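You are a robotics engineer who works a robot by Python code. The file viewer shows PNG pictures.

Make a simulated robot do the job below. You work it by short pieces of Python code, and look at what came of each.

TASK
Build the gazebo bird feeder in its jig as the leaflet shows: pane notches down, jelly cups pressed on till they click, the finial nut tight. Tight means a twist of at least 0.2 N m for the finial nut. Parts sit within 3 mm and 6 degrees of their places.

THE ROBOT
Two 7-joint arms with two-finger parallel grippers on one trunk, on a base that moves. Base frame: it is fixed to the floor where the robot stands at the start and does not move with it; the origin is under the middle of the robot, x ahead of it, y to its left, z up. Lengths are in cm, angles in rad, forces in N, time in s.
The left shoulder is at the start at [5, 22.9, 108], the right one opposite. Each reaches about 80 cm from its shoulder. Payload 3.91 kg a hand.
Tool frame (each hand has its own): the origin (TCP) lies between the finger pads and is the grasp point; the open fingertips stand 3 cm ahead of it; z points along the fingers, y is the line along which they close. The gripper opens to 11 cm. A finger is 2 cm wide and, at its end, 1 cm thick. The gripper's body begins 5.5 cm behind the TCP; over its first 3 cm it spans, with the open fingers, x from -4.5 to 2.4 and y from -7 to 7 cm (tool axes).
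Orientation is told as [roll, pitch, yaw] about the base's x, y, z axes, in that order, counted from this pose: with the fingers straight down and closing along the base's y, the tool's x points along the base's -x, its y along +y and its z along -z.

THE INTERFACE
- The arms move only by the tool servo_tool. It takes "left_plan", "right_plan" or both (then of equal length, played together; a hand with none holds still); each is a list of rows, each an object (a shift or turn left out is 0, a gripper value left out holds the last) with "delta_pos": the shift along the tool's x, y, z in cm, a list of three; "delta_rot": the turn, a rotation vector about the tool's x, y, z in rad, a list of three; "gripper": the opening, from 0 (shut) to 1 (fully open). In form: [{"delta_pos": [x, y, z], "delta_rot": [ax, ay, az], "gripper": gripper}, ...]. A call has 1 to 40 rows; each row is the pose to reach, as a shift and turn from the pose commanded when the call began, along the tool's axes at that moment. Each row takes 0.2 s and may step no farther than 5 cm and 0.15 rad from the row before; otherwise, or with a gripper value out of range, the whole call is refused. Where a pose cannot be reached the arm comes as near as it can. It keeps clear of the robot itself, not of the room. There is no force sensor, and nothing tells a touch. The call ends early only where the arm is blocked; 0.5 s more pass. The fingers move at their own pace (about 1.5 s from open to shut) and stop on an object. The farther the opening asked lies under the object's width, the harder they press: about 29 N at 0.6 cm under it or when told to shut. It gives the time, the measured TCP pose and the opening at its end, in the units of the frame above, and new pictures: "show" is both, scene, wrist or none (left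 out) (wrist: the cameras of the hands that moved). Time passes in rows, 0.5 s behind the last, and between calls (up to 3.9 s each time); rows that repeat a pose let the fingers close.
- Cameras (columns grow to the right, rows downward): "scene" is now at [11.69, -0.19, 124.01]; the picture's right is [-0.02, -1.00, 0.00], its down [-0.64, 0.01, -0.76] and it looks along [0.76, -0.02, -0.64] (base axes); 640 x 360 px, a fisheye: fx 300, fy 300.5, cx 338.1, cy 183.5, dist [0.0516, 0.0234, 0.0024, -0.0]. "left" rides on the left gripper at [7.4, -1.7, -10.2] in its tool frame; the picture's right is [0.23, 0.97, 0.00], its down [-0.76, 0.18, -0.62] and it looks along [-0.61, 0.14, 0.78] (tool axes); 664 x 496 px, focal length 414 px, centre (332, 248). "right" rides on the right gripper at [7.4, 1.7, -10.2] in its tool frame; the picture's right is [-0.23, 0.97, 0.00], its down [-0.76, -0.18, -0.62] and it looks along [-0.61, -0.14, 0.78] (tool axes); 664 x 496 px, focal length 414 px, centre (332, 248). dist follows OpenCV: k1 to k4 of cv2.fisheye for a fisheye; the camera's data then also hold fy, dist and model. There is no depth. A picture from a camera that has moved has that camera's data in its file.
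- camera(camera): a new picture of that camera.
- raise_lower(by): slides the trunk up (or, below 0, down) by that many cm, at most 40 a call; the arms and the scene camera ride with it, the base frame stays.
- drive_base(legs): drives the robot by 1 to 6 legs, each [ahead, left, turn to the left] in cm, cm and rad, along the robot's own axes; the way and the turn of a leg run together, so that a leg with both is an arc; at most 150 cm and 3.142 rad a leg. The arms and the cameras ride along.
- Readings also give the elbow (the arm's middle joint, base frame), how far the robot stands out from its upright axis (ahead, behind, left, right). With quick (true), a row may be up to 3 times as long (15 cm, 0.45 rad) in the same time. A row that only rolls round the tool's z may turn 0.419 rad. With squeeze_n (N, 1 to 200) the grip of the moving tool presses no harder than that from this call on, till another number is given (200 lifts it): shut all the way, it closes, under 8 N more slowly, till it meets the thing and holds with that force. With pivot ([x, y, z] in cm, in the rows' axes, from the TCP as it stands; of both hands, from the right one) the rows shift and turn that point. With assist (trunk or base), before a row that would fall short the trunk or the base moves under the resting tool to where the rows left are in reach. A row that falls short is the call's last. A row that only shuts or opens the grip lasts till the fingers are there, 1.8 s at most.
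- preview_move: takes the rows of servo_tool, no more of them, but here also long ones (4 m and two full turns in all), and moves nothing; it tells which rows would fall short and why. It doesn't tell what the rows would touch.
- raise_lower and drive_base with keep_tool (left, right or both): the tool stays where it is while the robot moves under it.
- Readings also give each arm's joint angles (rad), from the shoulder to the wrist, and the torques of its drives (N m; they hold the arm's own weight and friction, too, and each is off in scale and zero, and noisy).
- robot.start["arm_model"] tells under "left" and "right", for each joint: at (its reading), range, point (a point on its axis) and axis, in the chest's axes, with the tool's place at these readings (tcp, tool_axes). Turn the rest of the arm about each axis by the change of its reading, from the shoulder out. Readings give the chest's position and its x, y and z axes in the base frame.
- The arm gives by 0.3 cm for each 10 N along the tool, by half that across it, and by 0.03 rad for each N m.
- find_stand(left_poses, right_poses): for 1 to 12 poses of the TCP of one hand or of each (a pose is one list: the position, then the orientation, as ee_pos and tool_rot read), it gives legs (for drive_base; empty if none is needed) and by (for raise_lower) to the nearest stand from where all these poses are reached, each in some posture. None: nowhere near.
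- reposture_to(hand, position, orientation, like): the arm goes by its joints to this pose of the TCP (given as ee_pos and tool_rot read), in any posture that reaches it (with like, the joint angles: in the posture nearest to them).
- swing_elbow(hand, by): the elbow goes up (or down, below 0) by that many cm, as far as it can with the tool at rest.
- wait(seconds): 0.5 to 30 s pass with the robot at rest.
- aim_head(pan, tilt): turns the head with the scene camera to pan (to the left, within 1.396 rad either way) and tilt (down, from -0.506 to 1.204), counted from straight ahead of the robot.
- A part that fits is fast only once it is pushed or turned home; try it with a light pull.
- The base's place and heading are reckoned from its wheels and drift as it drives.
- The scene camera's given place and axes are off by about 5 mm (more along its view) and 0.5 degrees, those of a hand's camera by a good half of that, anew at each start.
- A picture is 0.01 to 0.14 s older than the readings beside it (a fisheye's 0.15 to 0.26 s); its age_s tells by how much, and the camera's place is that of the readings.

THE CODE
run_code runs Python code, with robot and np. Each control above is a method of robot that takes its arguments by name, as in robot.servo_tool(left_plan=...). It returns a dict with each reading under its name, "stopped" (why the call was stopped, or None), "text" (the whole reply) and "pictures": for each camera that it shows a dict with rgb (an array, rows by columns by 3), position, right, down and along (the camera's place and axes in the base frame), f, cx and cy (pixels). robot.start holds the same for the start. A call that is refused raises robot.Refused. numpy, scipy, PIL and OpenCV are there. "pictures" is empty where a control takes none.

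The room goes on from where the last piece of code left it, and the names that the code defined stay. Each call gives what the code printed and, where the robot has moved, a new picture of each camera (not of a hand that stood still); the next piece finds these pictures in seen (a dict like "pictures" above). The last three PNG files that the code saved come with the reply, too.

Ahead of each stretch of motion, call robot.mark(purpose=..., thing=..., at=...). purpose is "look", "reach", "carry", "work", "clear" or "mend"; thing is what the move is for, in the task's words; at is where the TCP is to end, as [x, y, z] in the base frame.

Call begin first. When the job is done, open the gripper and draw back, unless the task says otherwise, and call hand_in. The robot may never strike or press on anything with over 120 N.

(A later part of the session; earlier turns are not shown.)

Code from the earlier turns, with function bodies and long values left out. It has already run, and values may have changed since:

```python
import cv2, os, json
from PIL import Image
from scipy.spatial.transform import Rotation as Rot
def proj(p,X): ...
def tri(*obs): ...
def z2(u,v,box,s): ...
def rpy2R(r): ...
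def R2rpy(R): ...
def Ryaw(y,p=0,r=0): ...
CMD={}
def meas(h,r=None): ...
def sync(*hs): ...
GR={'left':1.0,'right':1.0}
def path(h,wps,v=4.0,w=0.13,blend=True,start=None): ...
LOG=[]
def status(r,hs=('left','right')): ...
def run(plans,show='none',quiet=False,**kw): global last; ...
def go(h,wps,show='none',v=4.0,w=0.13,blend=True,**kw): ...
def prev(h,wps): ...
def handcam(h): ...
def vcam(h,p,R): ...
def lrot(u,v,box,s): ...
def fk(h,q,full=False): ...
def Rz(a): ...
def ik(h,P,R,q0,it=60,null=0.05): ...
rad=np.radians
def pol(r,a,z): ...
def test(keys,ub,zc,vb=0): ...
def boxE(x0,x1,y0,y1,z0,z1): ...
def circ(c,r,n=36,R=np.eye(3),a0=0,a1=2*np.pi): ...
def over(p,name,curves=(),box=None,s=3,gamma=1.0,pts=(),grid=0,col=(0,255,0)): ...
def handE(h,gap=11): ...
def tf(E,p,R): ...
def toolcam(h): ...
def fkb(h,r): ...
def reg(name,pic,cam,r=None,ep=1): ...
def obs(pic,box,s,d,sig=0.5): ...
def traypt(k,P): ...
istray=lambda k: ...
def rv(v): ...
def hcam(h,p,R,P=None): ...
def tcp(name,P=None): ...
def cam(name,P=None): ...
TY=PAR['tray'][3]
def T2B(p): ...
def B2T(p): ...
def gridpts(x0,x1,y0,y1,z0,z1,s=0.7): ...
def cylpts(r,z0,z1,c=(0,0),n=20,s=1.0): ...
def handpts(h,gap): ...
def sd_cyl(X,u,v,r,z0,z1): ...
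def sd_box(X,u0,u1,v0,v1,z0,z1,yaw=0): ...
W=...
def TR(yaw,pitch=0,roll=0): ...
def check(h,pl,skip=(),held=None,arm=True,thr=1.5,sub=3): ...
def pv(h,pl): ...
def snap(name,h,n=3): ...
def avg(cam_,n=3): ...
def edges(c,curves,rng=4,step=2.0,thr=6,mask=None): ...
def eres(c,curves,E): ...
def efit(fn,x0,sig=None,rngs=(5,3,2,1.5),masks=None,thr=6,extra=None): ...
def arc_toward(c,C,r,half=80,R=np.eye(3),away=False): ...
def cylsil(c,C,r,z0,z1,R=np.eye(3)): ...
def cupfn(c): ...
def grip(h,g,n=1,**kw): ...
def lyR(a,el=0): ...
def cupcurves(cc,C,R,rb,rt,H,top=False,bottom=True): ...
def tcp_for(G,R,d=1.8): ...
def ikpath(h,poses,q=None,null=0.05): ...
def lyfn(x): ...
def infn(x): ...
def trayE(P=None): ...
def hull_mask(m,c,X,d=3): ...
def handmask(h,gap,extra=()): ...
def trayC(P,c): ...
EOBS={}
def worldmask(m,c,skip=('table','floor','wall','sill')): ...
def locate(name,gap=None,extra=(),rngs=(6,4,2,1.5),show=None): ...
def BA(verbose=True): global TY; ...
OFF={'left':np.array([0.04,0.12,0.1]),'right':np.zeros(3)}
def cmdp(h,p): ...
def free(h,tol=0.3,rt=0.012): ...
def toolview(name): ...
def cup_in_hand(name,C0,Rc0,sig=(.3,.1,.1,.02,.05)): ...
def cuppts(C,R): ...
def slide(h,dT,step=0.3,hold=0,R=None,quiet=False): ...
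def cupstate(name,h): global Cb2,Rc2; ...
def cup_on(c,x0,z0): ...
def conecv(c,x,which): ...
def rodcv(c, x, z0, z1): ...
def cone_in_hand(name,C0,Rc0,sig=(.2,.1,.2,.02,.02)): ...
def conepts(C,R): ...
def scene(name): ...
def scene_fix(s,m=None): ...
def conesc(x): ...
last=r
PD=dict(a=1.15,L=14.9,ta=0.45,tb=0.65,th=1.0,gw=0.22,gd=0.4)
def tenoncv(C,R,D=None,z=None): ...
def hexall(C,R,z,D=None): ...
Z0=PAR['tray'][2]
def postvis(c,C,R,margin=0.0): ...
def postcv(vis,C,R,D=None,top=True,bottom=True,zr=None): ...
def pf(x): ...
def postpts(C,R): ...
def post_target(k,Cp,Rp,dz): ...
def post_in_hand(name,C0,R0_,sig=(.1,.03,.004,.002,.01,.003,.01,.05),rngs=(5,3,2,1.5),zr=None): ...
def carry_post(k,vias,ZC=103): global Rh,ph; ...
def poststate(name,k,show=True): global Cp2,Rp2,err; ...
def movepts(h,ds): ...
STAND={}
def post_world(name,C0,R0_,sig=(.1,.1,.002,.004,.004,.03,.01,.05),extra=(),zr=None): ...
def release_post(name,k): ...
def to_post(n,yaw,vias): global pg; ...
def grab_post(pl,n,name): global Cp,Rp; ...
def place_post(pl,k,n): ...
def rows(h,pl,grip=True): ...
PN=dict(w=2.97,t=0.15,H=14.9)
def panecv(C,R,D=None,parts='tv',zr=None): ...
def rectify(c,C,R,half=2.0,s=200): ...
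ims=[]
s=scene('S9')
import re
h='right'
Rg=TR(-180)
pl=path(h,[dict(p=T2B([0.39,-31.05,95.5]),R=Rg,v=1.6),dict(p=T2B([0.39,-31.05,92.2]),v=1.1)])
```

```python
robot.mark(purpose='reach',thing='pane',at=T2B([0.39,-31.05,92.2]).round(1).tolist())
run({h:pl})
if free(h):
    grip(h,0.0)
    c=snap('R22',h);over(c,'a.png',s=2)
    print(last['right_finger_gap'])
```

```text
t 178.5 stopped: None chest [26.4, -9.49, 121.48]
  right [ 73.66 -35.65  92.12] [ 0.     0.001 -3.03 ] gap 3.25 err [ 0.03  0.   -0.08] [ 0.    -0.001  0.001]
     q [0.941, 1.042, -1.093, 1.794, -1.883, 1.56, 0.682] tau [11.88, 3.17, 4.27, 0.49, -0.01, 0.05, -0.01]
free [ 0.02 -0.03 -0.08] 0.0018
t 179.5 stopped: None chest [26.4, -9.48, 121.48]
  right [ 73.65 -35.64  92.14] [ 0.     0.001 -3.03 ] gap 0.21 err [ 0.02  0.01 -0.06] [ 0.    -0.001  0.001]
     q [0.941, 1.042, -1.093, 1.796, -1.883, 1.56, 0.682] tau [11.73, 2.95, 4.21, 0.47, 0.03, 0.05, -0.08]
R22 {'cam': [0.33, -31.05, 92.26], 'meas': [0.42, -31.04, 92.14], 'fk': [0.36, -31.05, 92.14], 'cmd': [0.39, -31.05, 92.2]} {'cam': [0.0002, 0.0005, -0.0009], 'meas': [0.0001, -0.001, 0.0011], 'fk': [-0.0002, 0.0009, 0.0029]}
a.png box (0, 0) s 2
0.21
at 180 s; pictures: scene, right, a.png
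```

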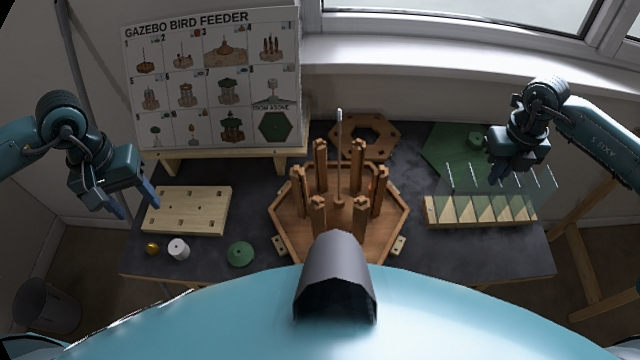

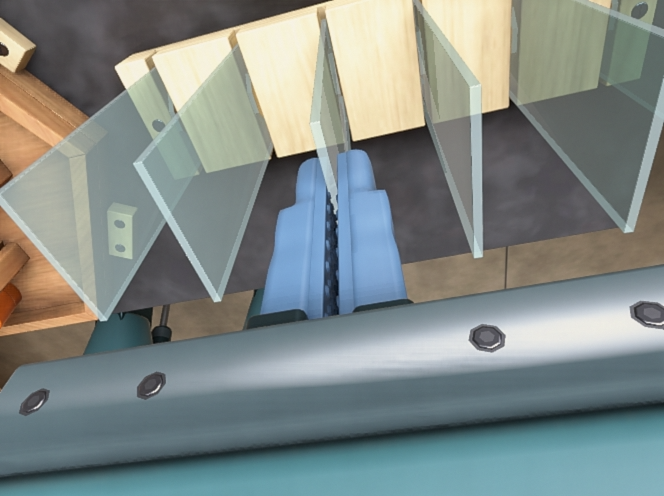

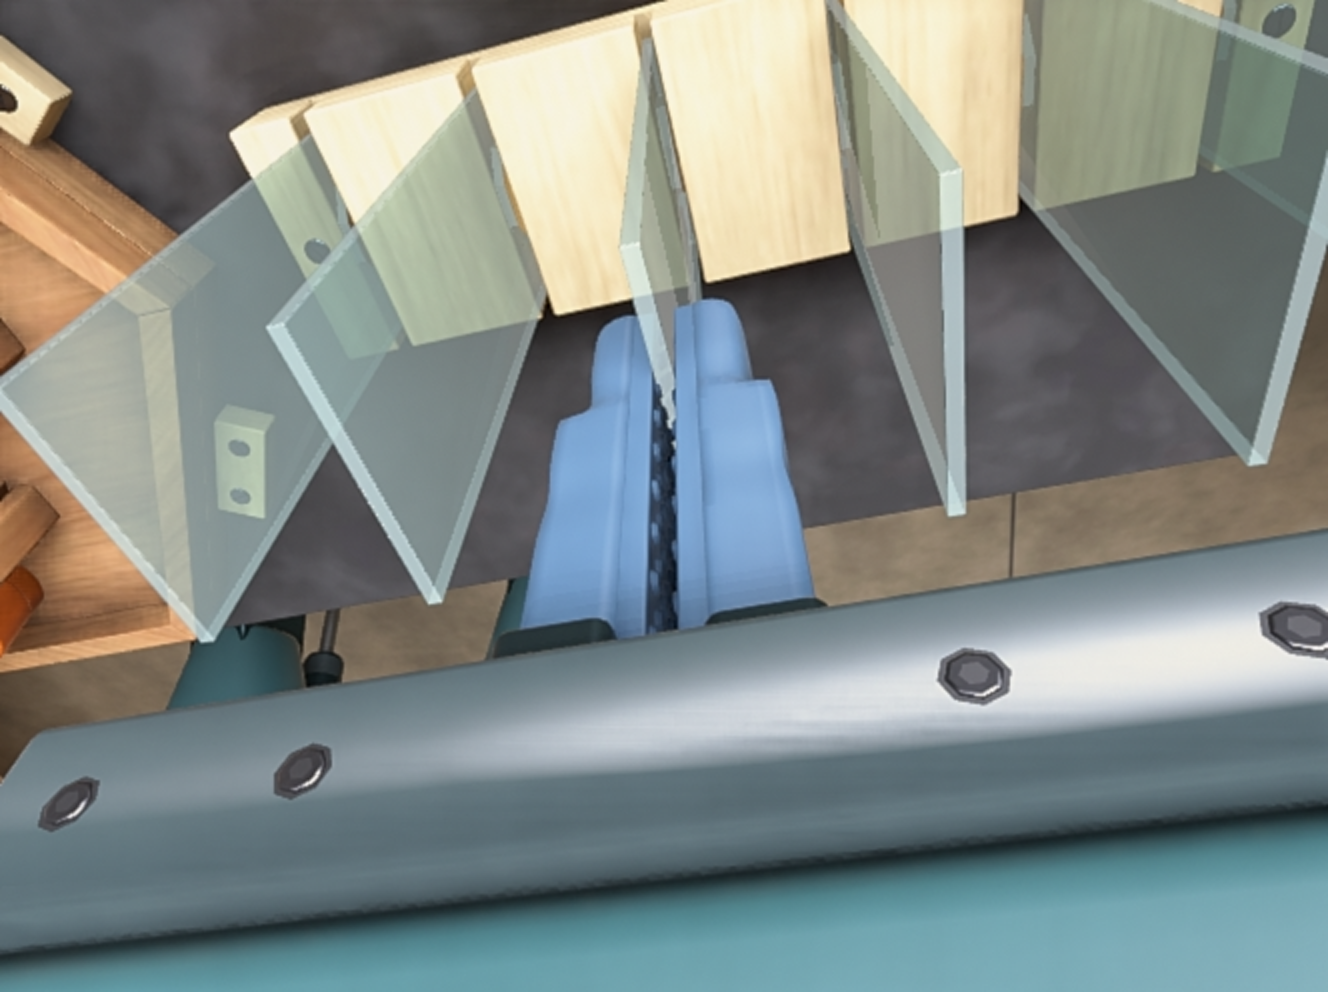

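```python
del W['pane2']
HP=gridpts(-2.97,2.97,-0.15,0.15,0.75,15.7,7)
def slotC(phi,z): return np.array([6.5*np.cos(rad(phi)),6.5*np.sin(rad(phi)),z])
p0=B2T(CMD[h][0])
pl=path(h,[dict(p=T2B([p0[0],p0[1],95.0]),v=1.2),dict(p=T2B([p0[0],p0[1],109.6]),v=3.5),dict(p=T2B([1.0,-25,111.3]),R=TR(-173),v=3.5),dict(p=T2B([2.8,-10,111.3]),R=TR(-154),v=3.8),dict(p=T2B(slotC(300,110.3)),R=TR(-150),v=2.0)])
check(h,pl,held=HP,thr=2.0)
pv(h,pl)
```

```text
right 16 rows; near: [(('held', 'grack'), (-0.84, 1)), (('held', 'post270'), (0.7, 15)), (('held', 'post330'), (0.7, 15)), (('held', 'table'), (0.74, 0))] joint margin 0.14 [ 1.75  0.39 -1.57  1.58 -1.4   1.64  0.67]
every row is in reach
at 180 s; pictures: scene
```

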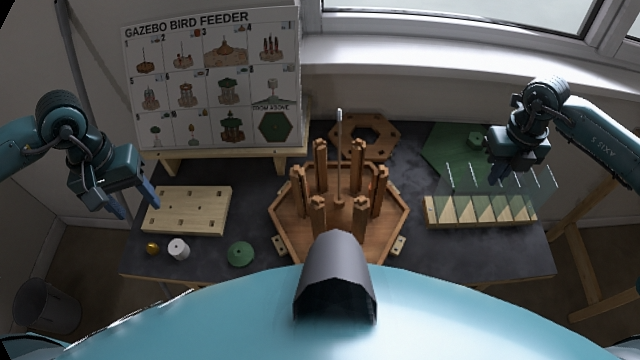

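```python
robot.mark(purpose='carry',thing='pane',at=T2B(slotC(300,93.4)).round(1).tolist())
run({h:pl})
c=snap('R23',h);over(c,'a.png',s=2)
s=scene('S10');over(s,'b.png',box=(280,40,440,220),s=6,gamma=0.7)
```

```text
t 183.1 stopped: None chest [26.41, -9.55, 121.05]
  right [ 73.65 -10.13 110.42] [-0.002 -0.003 -2.512] gap 0.21 err [-0.02 -0.06  0.12] [-0.     0.004 -0.004]
     q [1.649, 0.386, -1.417, 1.571, -1.494, 1.752, 0.684] tau [15.62, -0.01, 4.25, -1.53, -0.08, -0.08, -0.04]
R23 {'cam': [3.2, -5.61, 110.39], 'meas': [3.23, -5.69, 110.42], 'fk': [3.28, -5.71, 110.25], 'cmd': [3.25, -5.63, 110.3]} {'cam': [0.0008, 0.0035, -0.0057], 'meas': [-0.0002, 0.0036, -0.0045], 'fk': [0.0024, 0.0027, -0.0057]}
a.png box (0, 0) s 2
b.png box (280, 40) s 6
at 183 s; pictures: scene, right, a.png, b.png
```

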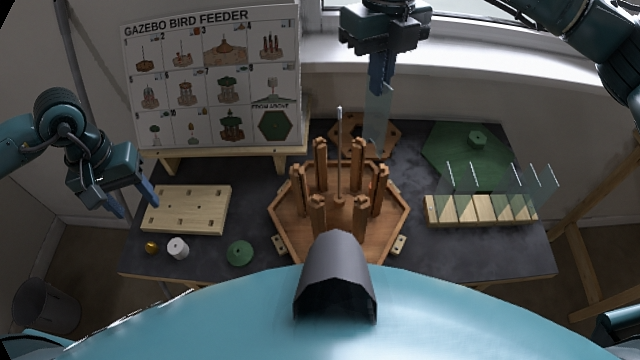

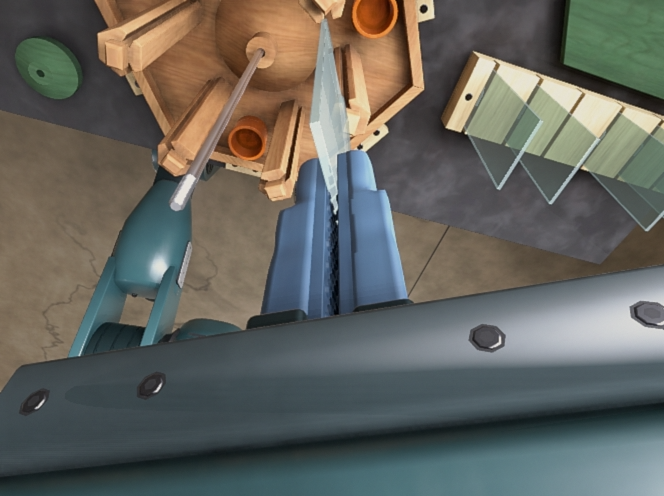

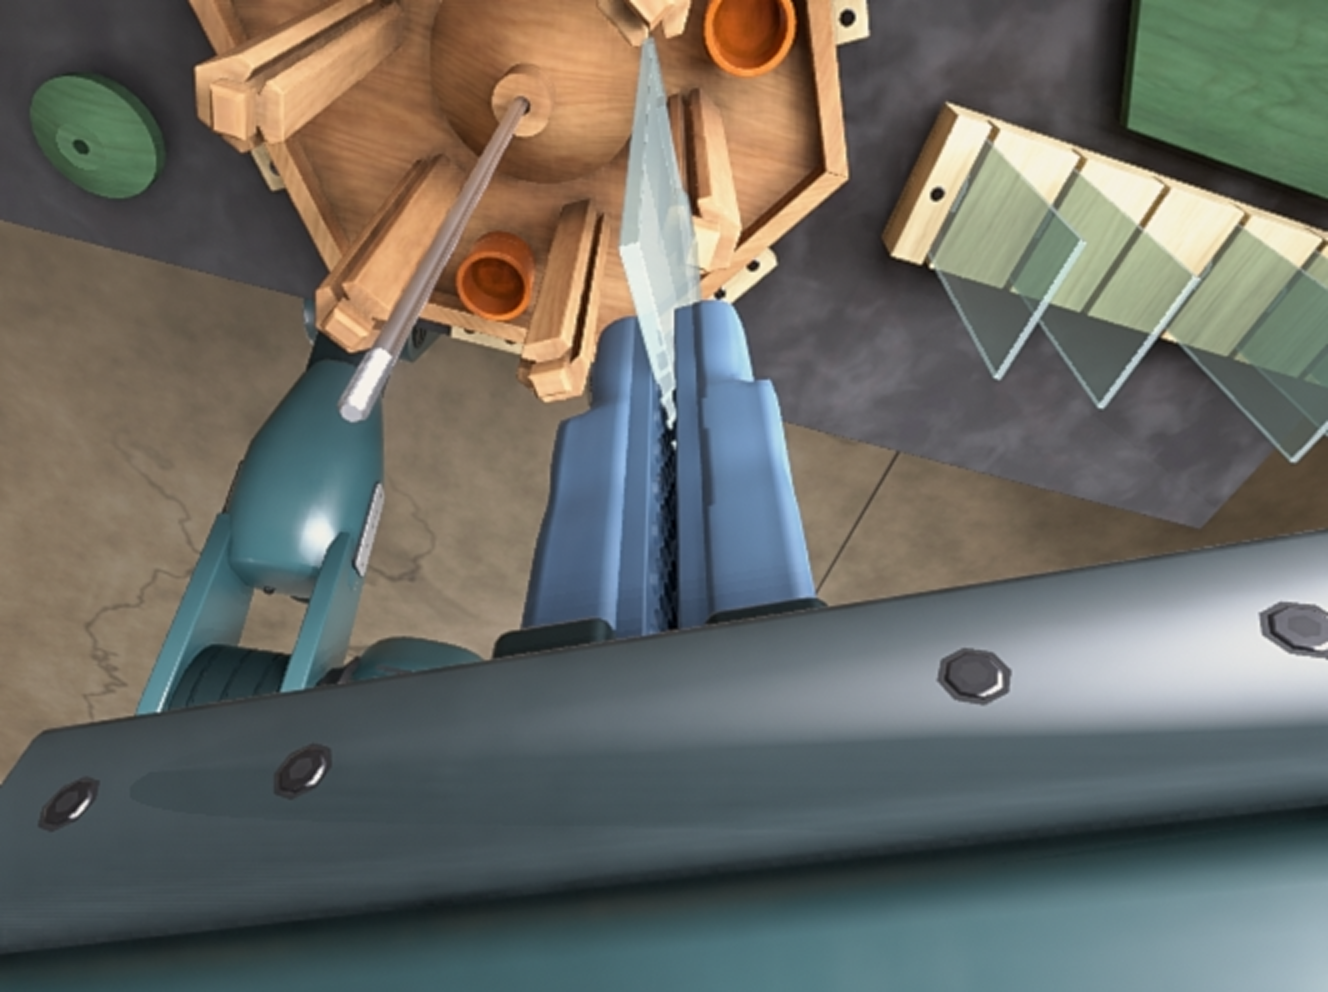

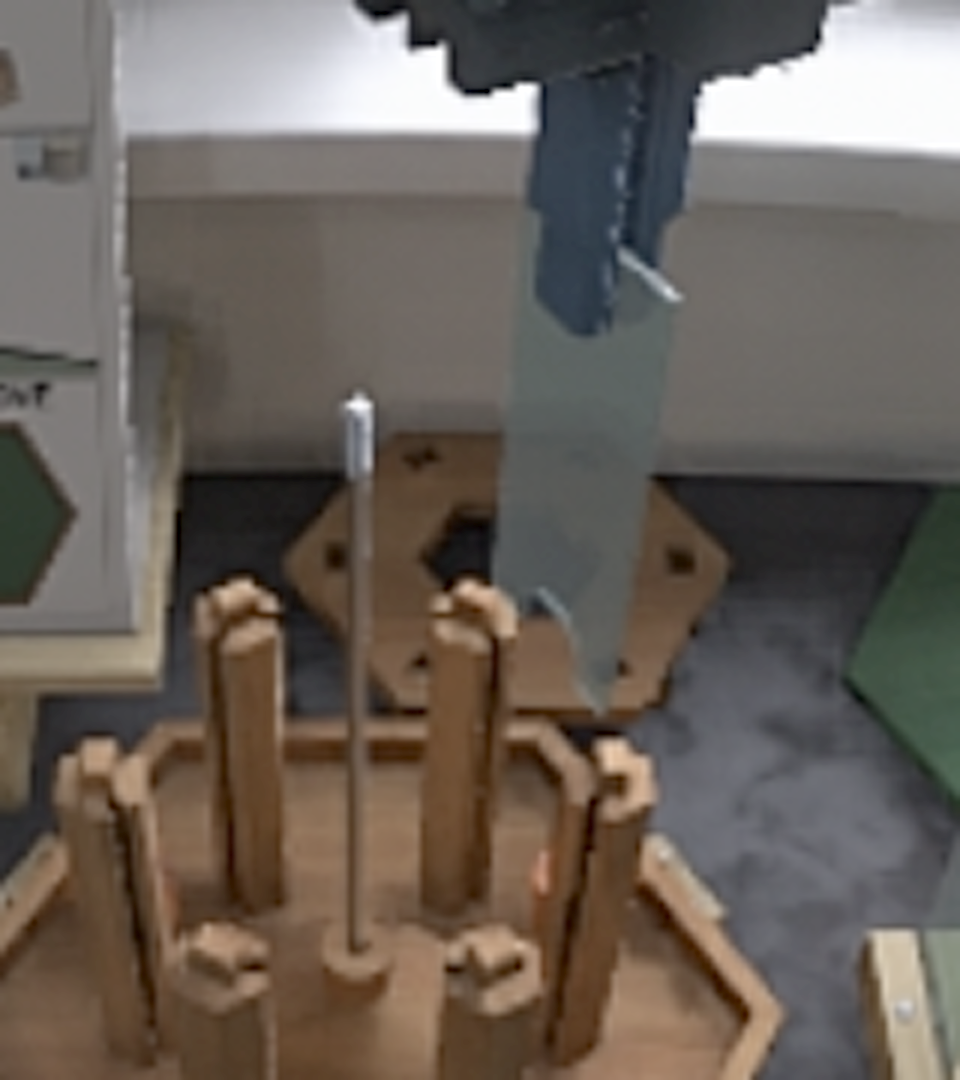

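```python
HPm=gridpts(-3.1,3.1,-0.3,0.3,0.6,15.9,7)
c=locate('R23',extra=[HPm]);EOBS.pop('R23')
p,R=tcp('R23')
def postpose(k):
    C,r=STAND[k];return T2B(C),Rz(TY)@rv(r)@Rz(rad(k))
def postall(k):
    C,R=postpose(k);o=[hexall(C,R,15.05)]+tenoncv(C,R,dict(PD,ta=0.5,tb=0.675,th=1.1))
    for s in(1,-1):
        n=np.array([-0.5,s*0.866,0]);t=np.array([0.866,s*0.5,0])
        o.append(np.array([C+R@(n*a+t*b+[0,0,15.05]) for a,b in[(1.28,.235),(.73,.235),(.73,-.235),(1.28,-.235)]]))
    return o
def panebox(C,R):
    w,t,H=PN['w'],PN['t'],PN['H']
    return [C+np.array([[w,t,z],[w,-t,z],[-w,-t,z],[-w,t,z],[w,t,z]])@R.T for z in(0,H)]+[C+np.array([[a*w,b*t,0],[a*w,b*t,H]])@R.T for a in(1,-1) for b in(1,-1)]
Fl=np.diag([1,-1,-1.])
cv=panebox(p+R@[0,0,15.69],R@Fl)+postall(330)+postall(270)
over(c,'a.png',cv,box=(285,0,385,160),s=8)
over(c,'b.png',[],box=(285,0,385,160),s=8)
over(c,'c.png',sum([postall(k) for k in STAND],[]),box=(80,0,400,220),s=4)
```

```text
efit n 260 inl 0.96 med 0.17
R23 e [-0.022  0.052 -0.059  0.001 -0.    -0.   ] sd [0.039 0.064 0.027] tcp [  3.22  -5.61 110.3 ] off cmd [-0.03  0.02 -0.  ] [ 0.002  0.003 -0.006]
a.png box (285, 0) s 8
b.png box (285, 0) s 8
c.png box (80, 0) s 4
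at 183 s; pictures: a.png, b.png, c.png
```

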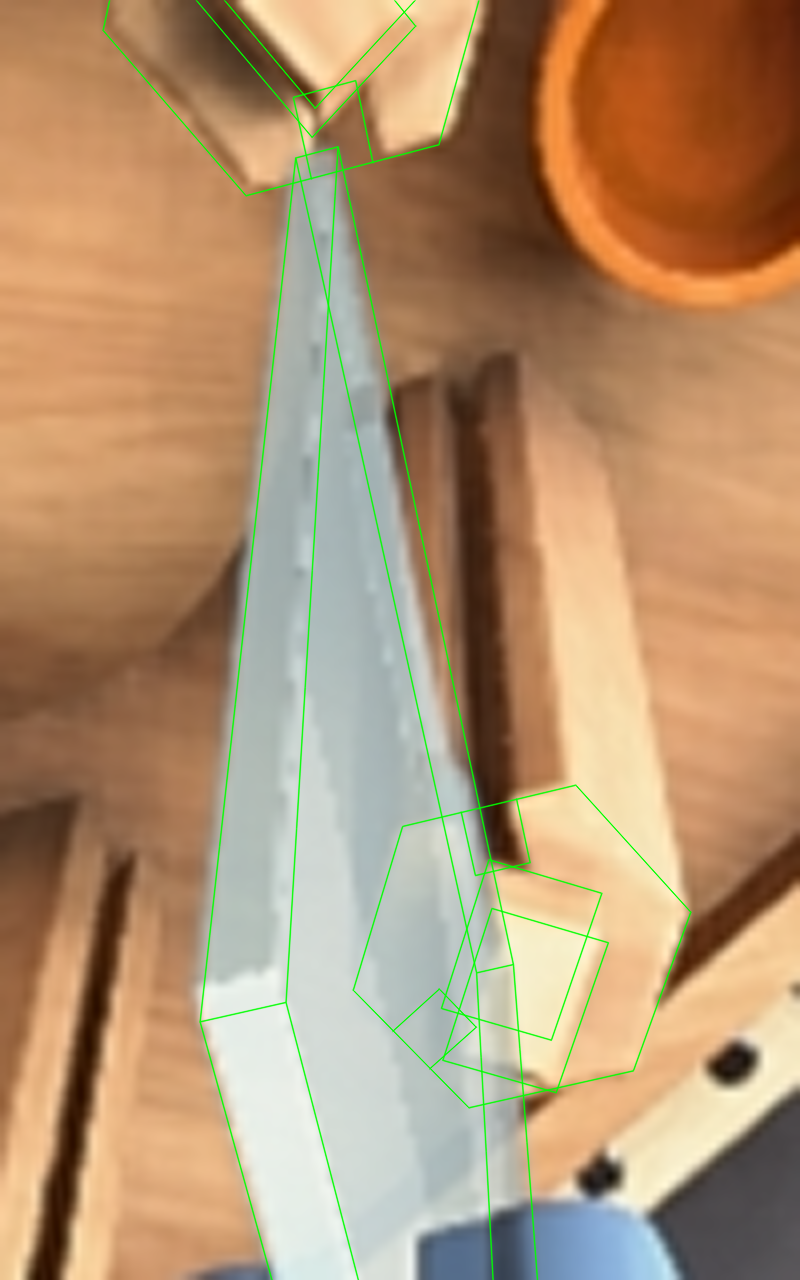

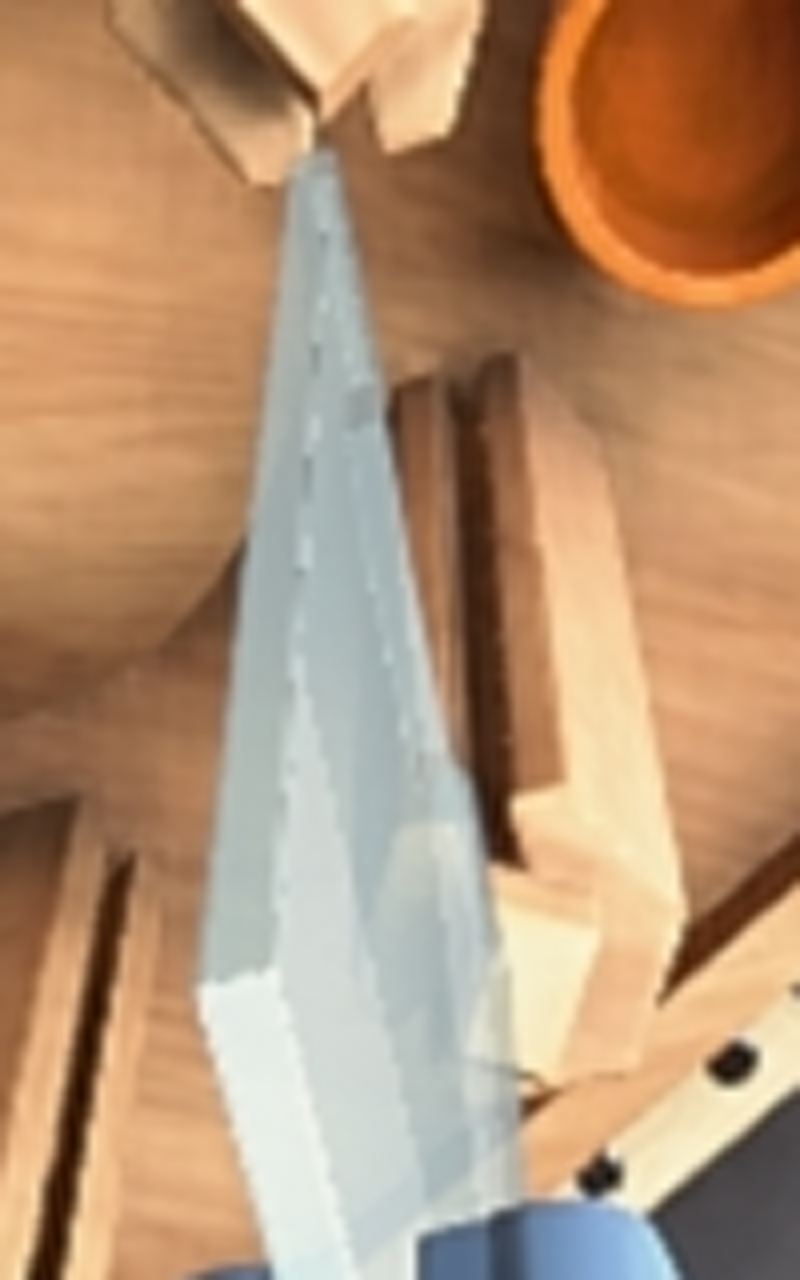

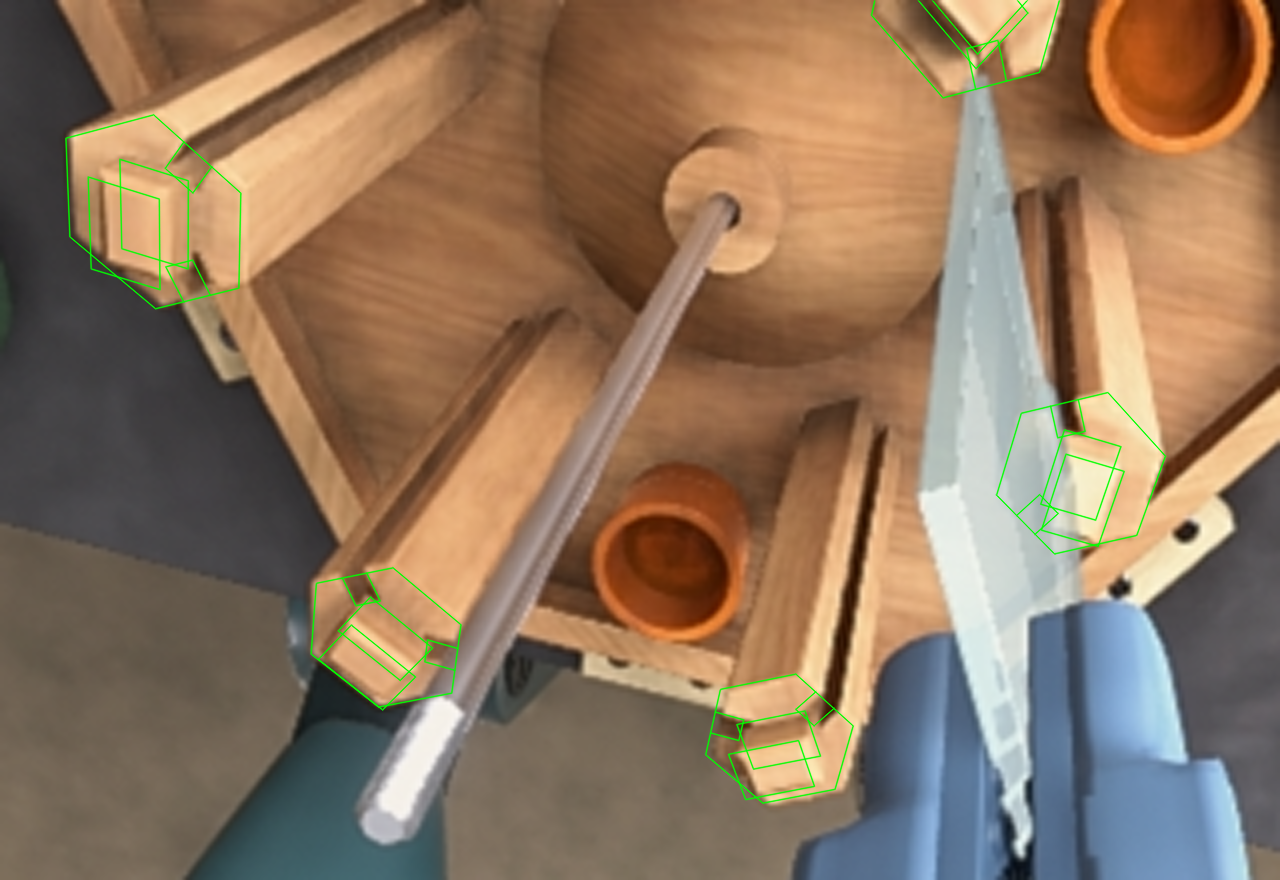

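```python
def paneedges(C,R,side,H,w):
    t=0.15;P=lambda x,y,z:C+R@[x,y,z];s=side
    return [np.linspace(P(w,-s*t,0.4),P(w,-s*t,H-0.2),4),np.array([P(w,t*.7,0),P(w,-t*.7,0)]),np.array([P(w,t*.8,H),P(w,-t*.8,H)]),
            np.array([P(w-.1,-s*t,H),P(1.3,-s*t,H)]),np.array([P(w-.1,s*t,0),P(1.6,s*t,0)]),np.array([P(-1.6,s*t,0),P(-w+.1,s*t,0)]),np.linspace(P(-w,s*t,0.2),P(-w,s*t,2.8),3)]
def panefit(name,zb=15.69,sig=(.1,.1,.05,.01,.01,.01,.2,.03)):
    ct=toolview(name)
    mk=lambda x:(np.array([x[0],x[1],zb+x[2]]),rv(x[3:6])@Fl)
    fn=lambda x:[(ct,paneedges(*mk(x),-1,PN['H']+x[6],PN['w']+x[7]))]
    m=handmask('right',0.21)
    x=efit(fn,np.zeros(8),sig,(5,3,2,1.5),[m],thr=4);panefit.cv=fn(x)[0][1];print('pane',x.round(4),efit.sd.round(3))
    return *mk(x),x
Cp,Rp,x=panefit('R23')
ct=toolview('R23');over(ct,'a.png',panefit.cv,box=(285,0,385,200),s=6,pts=[e[1:3] for e in []])
print(efit.E[0][:3])
def topcv(C,R):
    o=[];a=1.28;Rh=a/np.cos(np.pi/6);V=lambda k:C+R@[Rh*np.cos(rad(30+60*k)),Rh*np.sin(rad(30+60*k)),15.05]
    for k in range(6):
        A,B=V(k-1),V(k)
        if k in(2,4): o+=[np.array([A+(B-A)*.05,A+(B-A)*.3]),np.array([A+(B-A)*.7,A+(B-A)*.95])]
        else: o.append(np.array([A+(B-A)*.05,A+(B-A)*.95]))
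    for s in(1,-1):
        n=np.array([-0.5,s*0.866,0]);t=np.array([0.866,s*0.5,0])
        for b in(.235,-.235): o.append(np.array([C+R@(n*a_+t*b+[0,0,15.05]) for a_ in(1.22,.85)]))
    return o
def topfit(name,k,m):
    c=cam(name);C,R=postpose(k);mk=lambda x:(C+Rz(TY)@[x[0],x[1],0],Rz(x[2])@R)
    fn=lambda x:[(c,topcv(*mk(x)))]
    x=efit(fn,np.zeros(3),(.08,.08,.03),(2.5,1.5,1.2),[m],thr=4);print(k,x.round(3),efit.sd.round(3));topfit.cv=fn(x)[0][1];return mk(x)
m=handmask('right',0.21,[np.array(panebox(Cp,Rp)[0].tolist()+panebox(Cp,Rp)[1].tolist())])
TP={};cv=[]
for k in(330,270,210,150,90): TP[k]=topfit('R23',k,m);cv+=topfit.cv
over(c,'b.png',cv,box=(285,0,385,160),s=8)
```

```text
efit n 95 inl 0.97 med 0.13
pane [-0.051 -0.044  0.001  0.003 -0.01  -0.001 -0.045 -0.003] [0.045 0.009 0.05  0.002 0.006 0.003 0.219 0.029]
a.png box (285, 0) s 6
[[  0.      0.      0.051 320.69   22.44   -0.993  -0.116]
 [  0.      0.      0.152 320.454  24.174  -0.993  -0.116]
 [  0.      0.      0.254 320.369  25.988  -0.993  -0.116]]
efit n 26 inl 0.88 med 0.18
330 [ 0.037 -0.032  0.052] [0.012 0.011 0.015]
efit n 23 inl 0.87 med 0.19
270 [0.039 0.006 0.013] [0.017 0.014 0.025]
efit n 30 inl 0.83 med 0.22
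210 [ 0.05  -0.168  0.023] [0.017 0.018 0.019]
efit n 48 inl 0.79 med 0.27
150 [0.051 0.022 0.032] [0.015 0.014 0.018]
efit n 62 inl 0.84 med 0.26
90 [ 0.111 -0.089  0.011] [0.01  0.009 0.011]
b.png box (285, 0) s 8
at 183 s; pictures: a.png, b.png
```

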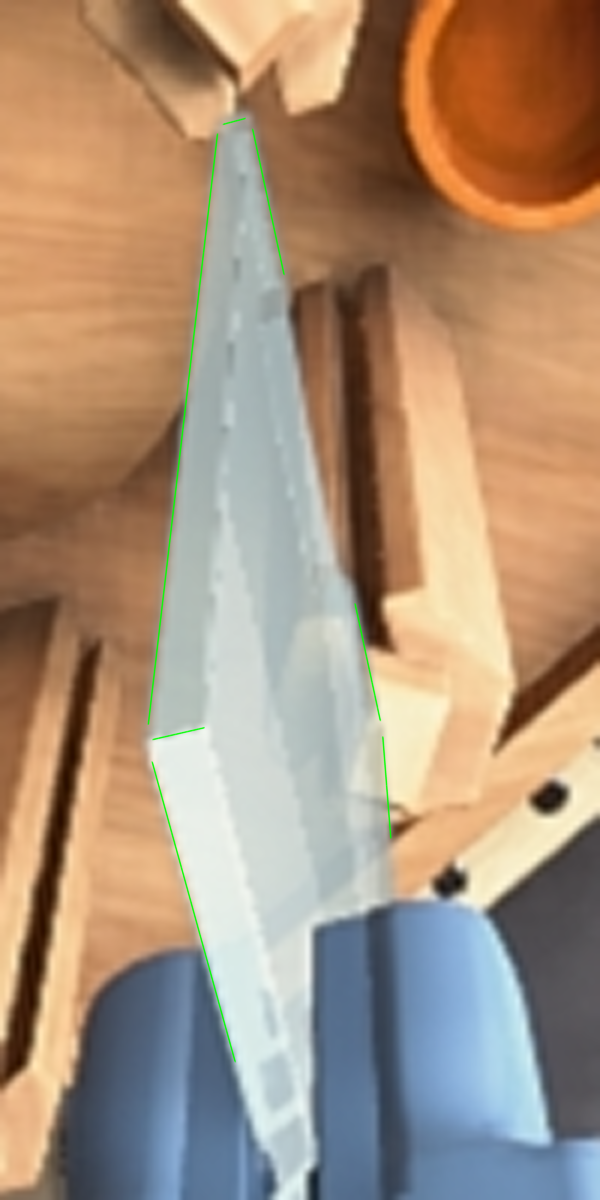

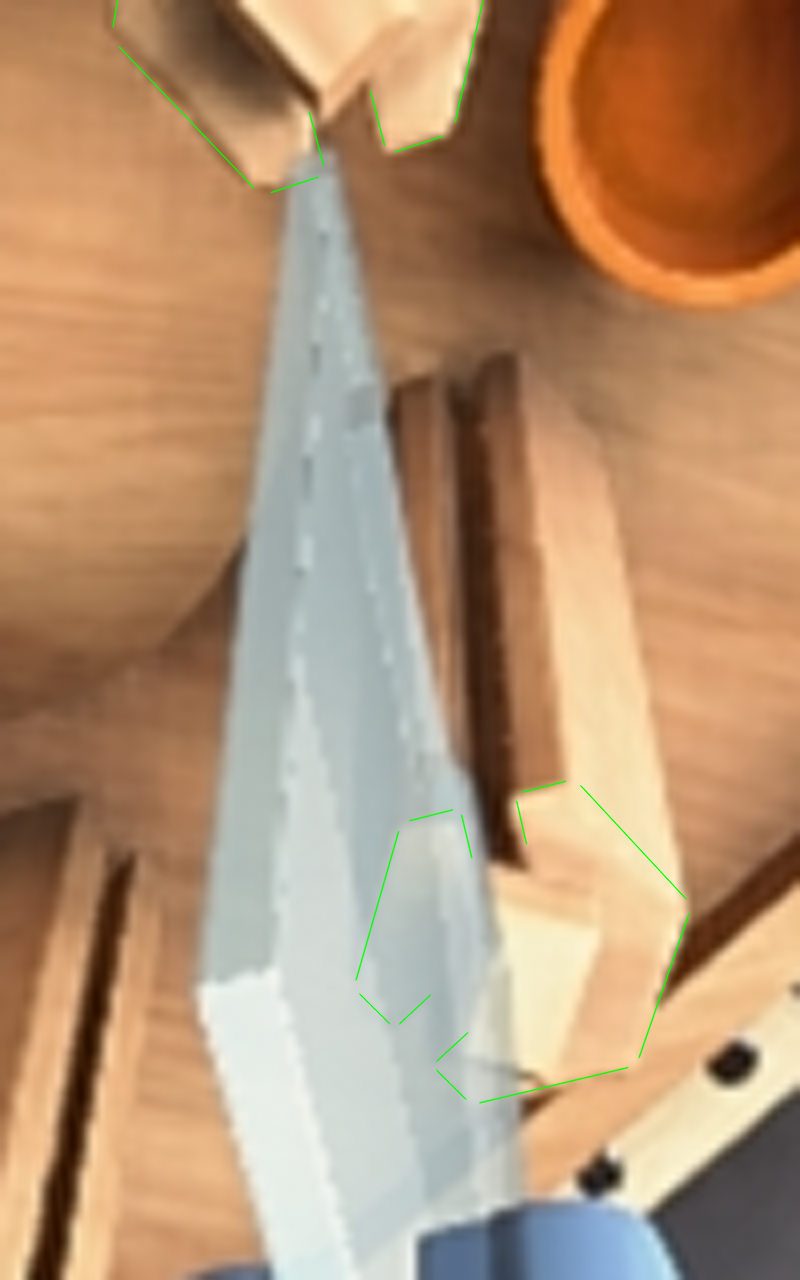

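```python
def groove(k,phi,pose):
    C,R=pose;s=1 if (phi-k)%360==30 else -1
    n=np.array([-0.5,s*0.866,0]);return C+R@(n*0.95+[0,0,15.05])
def misalign(name,phi,Cp,Rp,TP):
    p,R=tcp(name);Cw=p+R@Cp;Rw=R@Rp
    N=Rz(TY)@[np.cos(rad(phi)),np.sin(rad(phi)),0];Tn=np.cross([0,0,1],N)
    ka,kb=(phi+30)%360,(phi-30)%360
    ga,gb=groove(ka,phi,TP[ka]),groove(kb,phi,TP[kb])
    ex=Rw[:,0]*np.sign(Rw[:,0]@Tn);ca,cb=Cw+ex*2.8,Cw-ex*2.8
    da,db=(ga-ca)@N,(gb-cb)@N;dt=((ga+gb)/2-Cw)@Tn
    print('need: normal at post',ka,round(da,3),'at post',kb,round(db,3),'along',round(dt,3),'groove span',round(np.linalg.norm(ga-gb),3),'bottom z',Cw[2].round(2),'lean N,T',(Rw[:,2]@N).round(4),(Rw[:,2]@Tn).round(4))
    d=N*(da+db)/2+Tn*dt;yaw=-(da-db)/5.6
    return d,yaw,Cw,Rw
d,yw,Cw,Rw=misalign('R23',300,Cp,Rp,TP);print(d@Rz(TY),yw)
s=scene_fix(cam('S10'))
p,R=tcp('R23')
over(s,'a.png',panebox(Cw,Rw)+postall(330)+postall(270),box=(340,70,410,180),s=10,gamma=0.6)
over(s,'b.png',[],box=(340,70,410,180),s=10,gamma=0.6)
```

```text
need: normal at post 330 0.18 at post 270 0.168 along 0.15 groove span 5.482 bottom z 94.61 lean N,T 0.0064 0.0111
[ 0.217 -0.076  0.   ] -0.002146481618732096
efit n 253 inl 0.88 med 0.16
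scene fix [-0.038 -0.004 -0.239  0.    -0.     0.   ]
a.png box (340, 70) s 10
b.png box (340, 70) s 10
at 183 s; pictures: a.png, b.png
```

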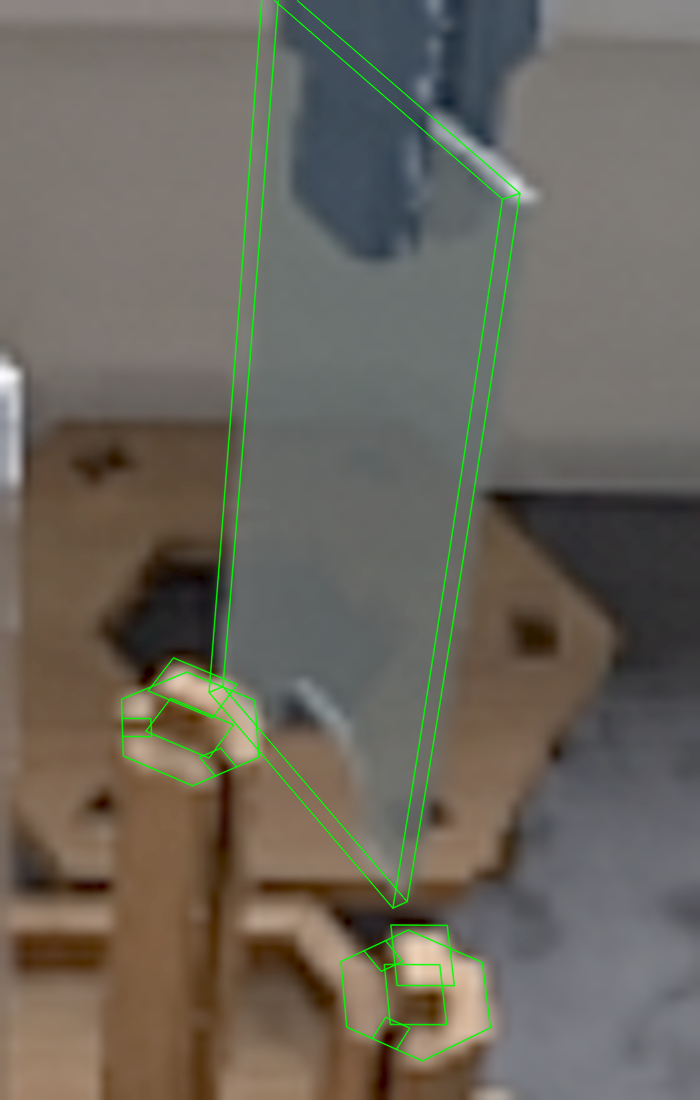

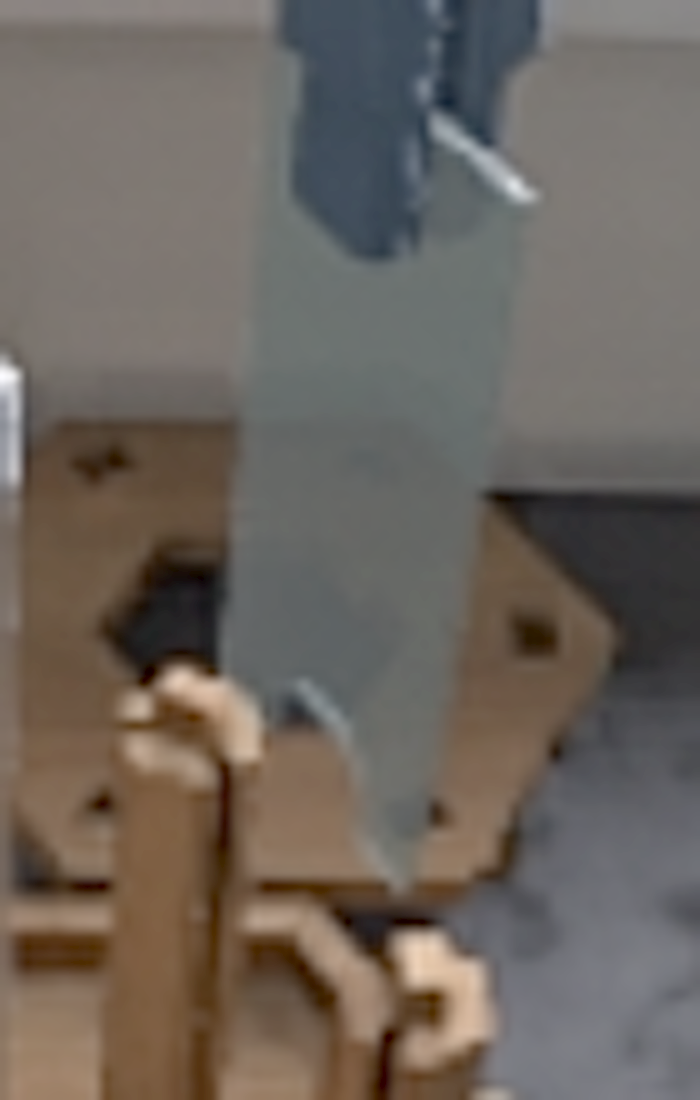

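```python
names=['R21','R22','R23']
res={}
for i,v in [(0,-21.02),(1,-25.8),(3,-35.35),(4,-40.2)]:
    def mk(x):
        top=T2B([x[0],x[1],x[2]]);bot=T2B([x[0],-21.45-4.8*i,76.45]);ez=(top-bot)/np.linalg.norm(top-bot);ex=Rz(TY+x[3])@[1,0,0];ey=np.cross(ez,ex);Rm=np.array([ex,ey,ez]).T
        return top-ez*14.9,Rm,dict(w=x[4],t=x[5],H=14.9)
    fn=lambda x:[(cam(n),panecv(*mk(x),parts='t')) for n in names]
    ms=[handmask('right',3.25),handmask('right',0.21),handmask('right',0.21)]
    x=efit(fn,[0.42,v,91.4,0,2.97,0.15],(.3,.3,.3,.03,.1,.05),(4,2.5,1.5),ms,thr=4);print(i,x.round(3),efit.sd.round(3));res[i]=panecv(*mk(x),parts='t')
over(cam('R22'),'a.png',sum(res.values(),[]),box=(0,40,664,340),s=2)
over(cam('R23'),'b.png',sum(res.values(),[]),box=(450,60,664,250),s=5)
```

```text
efit n 318 inl 0.77 med 0.15
0 [  0.435 -20.948  91.294   0.002   2.964   0.151] [0.013 0.004 0.004 0.001 0.013 0.002]
efit n 333 inl 0.60 med 0.23
1 [  0.614 -25.875  91.525  -0.001   2.904   0.144] [0.011 0.004 0.007 0.001 0.011 0.002]
efit n 287 inl 0.97 med 0.15
3 [  0.01  -35.484  90.58    0.003   3.158   0.151] [0.018 0.005 0.024 0.001 0.011 0.001]
efit n 201 inl 0.99 med 0.09
4 [  0.842 -39.868  92.006   0.001   2.73    0.137] [0.016 0.007 0.013 0.001 0.015 0.002]
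a.png box (0, 40) s 2
b.png box (450, 60) s 5
at 183 s; pictures: a.png, b.png
```

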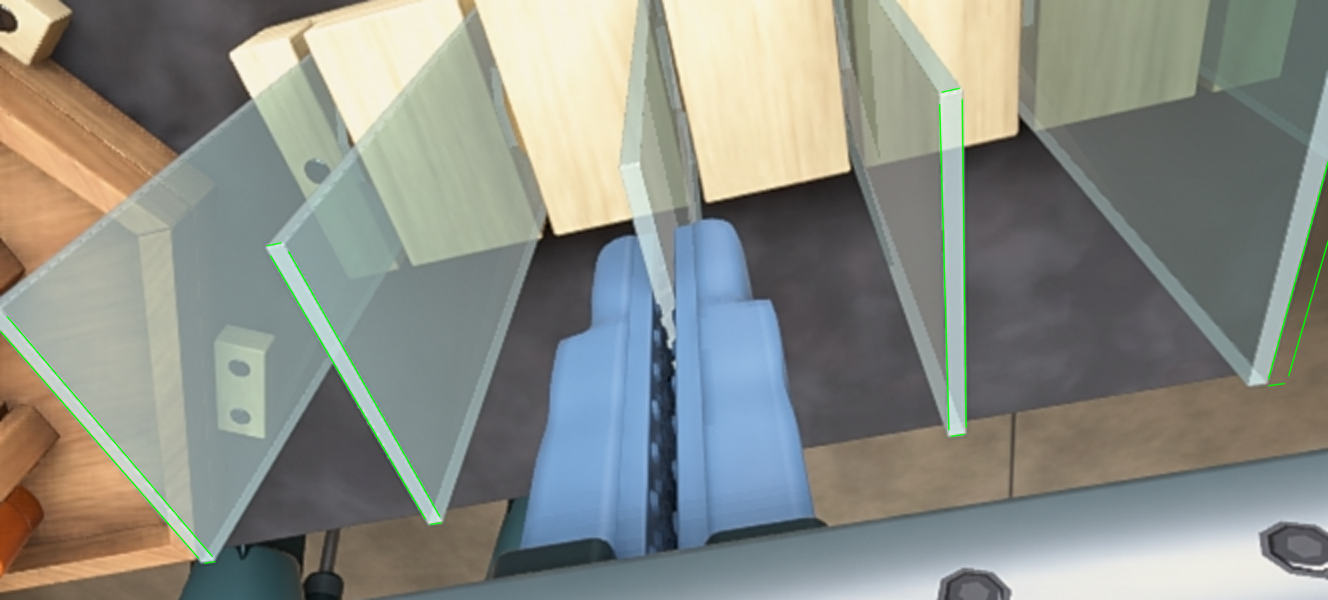

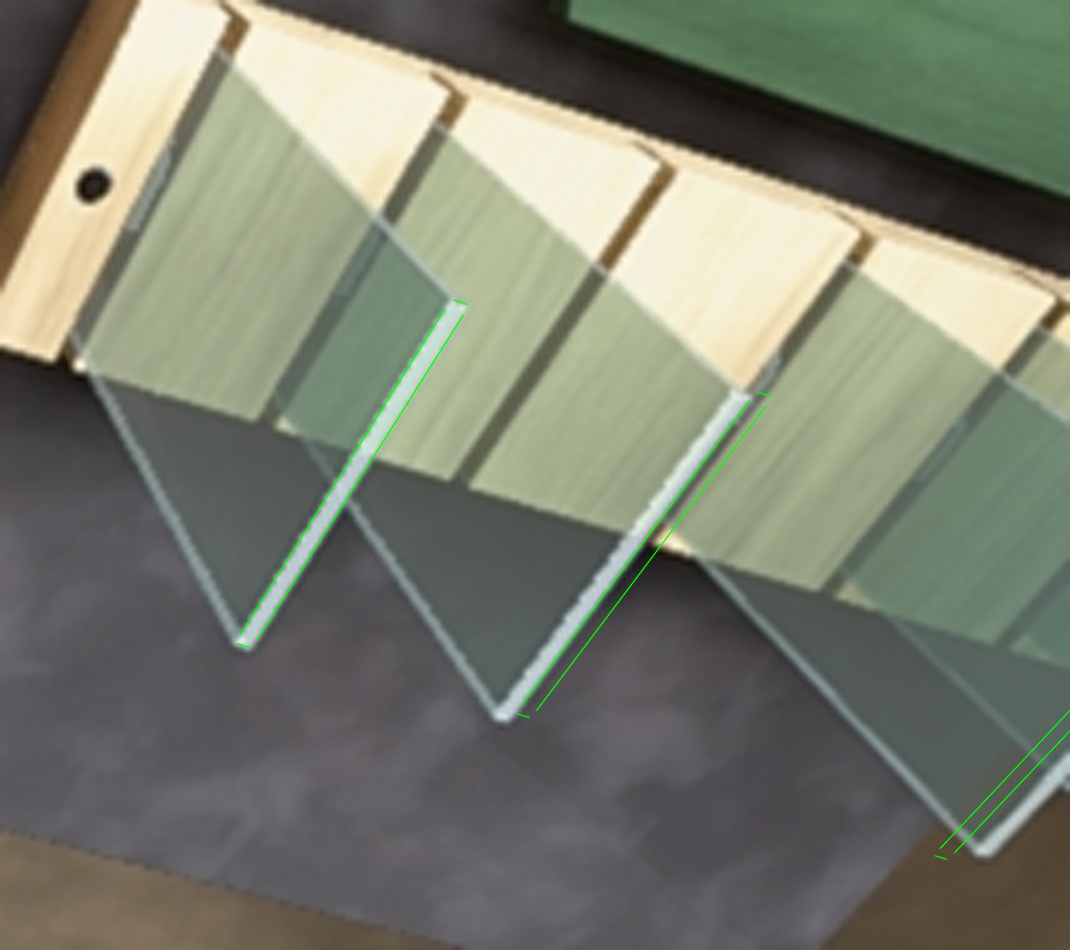

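```python
def corrected(h,Cw,d,rot):
    p,R=CMD[h];D=rv(rot);return Cw+D@(p-Cw)+d,D@R
def leanrot(Rw,phi,fN=1,fT=0.5):
    N=Rz(TY)@[np.cos(rad(phi)),np.sin(rad(phi)),0];Tn=np.cross([0,0,1],N);l=N*(Rw[:,2]@N)*fN+Tn*(Rw[:,2]@Tn)*fT
    return np.cross(l,[0,0,1])
pn,Rn=corrected(h,Cw,d,leanrot(Rw,300)+[0,0,yw+0.003]);print(B2T(pn),Rot.from_matrix(Rn@TR(-150).T).as_rotvec())
pl=[(pn+[0,0,-0.25],Rn,0.),(pn+[0,0,-0.55],Rn,0.),(pn+[0,0,-0.8],Rn,0.),(pn+[0,0,-1.05],Rn,0.)]
run({h:pl});free(h)
def panelook(name,phi,zb=15.69,box=(285,0,385,160)):
    global Cp,Rp,Cw,Rw,d,yw
    snap(name,h);c=locate(name,extra=[HPm]);EOBS.pop(name)
    Cp,Rp,x=panefit(name,zb)
    m=handmask('right',0.21,[np.array(panebox(Cp,Rp)[0].tolist()+panebox(Cp,Rp)[1].tolist())]);cv=[]
    for k in((phi+30)%360,(phi-30)%360): TP[k]=topfit(name,k,m);cv+=topfit.cv
    d,yw,Cw,Rw=misalign(name,phi,Cp,Rp,TP);p,R=tcp(name)
    over(c,'a.png',cv+[q@R.T+p for q in panefit.cv],box=box,s=8);over(c,'b.png',[],box=box,s=8)
PN['H']=14.85
panelook('R24',300)
```

```text
[  3.341  -5.662 110.301] [-0.002 -0.008  0.001]
t 184.2 stopped: None chest [26.41, -9.54, 121.05]
  right [ 73.84 -10.1  109.29] [ 0.002  0.007 -2.505] gap 0.21 err [ 0.08 -0.01  0.04] [0.004 0.001 0.002]
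     q [1.634, 0.391, -1.428, 1.581, -1.515, 1.733, 0.675] tau [15.88, 0.62, 4.24, -1.08, -0.07, -0.03, -0.05]
free [ 0.08 -0.04  0.03] 0.0058
R24 {'cam': [3.3, -5.61, 109.32], 'meas': [3.42, -5.68, 109.29], 'fk': [3.41, -5.75, 109.27], 'cmd': [3.34, -5.66, 109.25]} {'cam': [0.0035, 0.0028, 0.0019], 'meas': [0.0044, 0.0014, 0.0017], 'fk': [0.0043, 0.0025, 0.0029]}
efit n 277 inl 0.97 med 0.17
R24 e [-0.028  0.034  0.034  0.    -0.    -0.001] sd [0.031 0.051 0.023] tcp [  3.36  -5.64 109.33] off cmd [0.01 0.02 0.08] [0.004 0.002 0.001]
efit n 96 inl 0.93 med 0.12
pane [-0.052 -0.043 -0.001  0.003 -0.009 -0.    -0.028  0.001] [0.043 0.009 0.05  0.002 0.005 0.003 0.204 0.029]
efit n 32 inl 0.88 med 0.19
330 [ 0.042 -0.032  0.024] [0.02  0.009 0.022]
efit n 17 inl 0.88 med 0.26
270 [ 0.044 -0.001 -0.001] [0.024 0.017 0.023]
need: normal at post 330 0.012 at post 270 0.006 along -0.075 groove span 5.484 bottom z 93.64 lean N,T 0.0014 0.0023
a.png box (285, 0) s 8
b.png box (285, 0) s 8
at 184 s; pictures: scene, right, a.png, b.png
```

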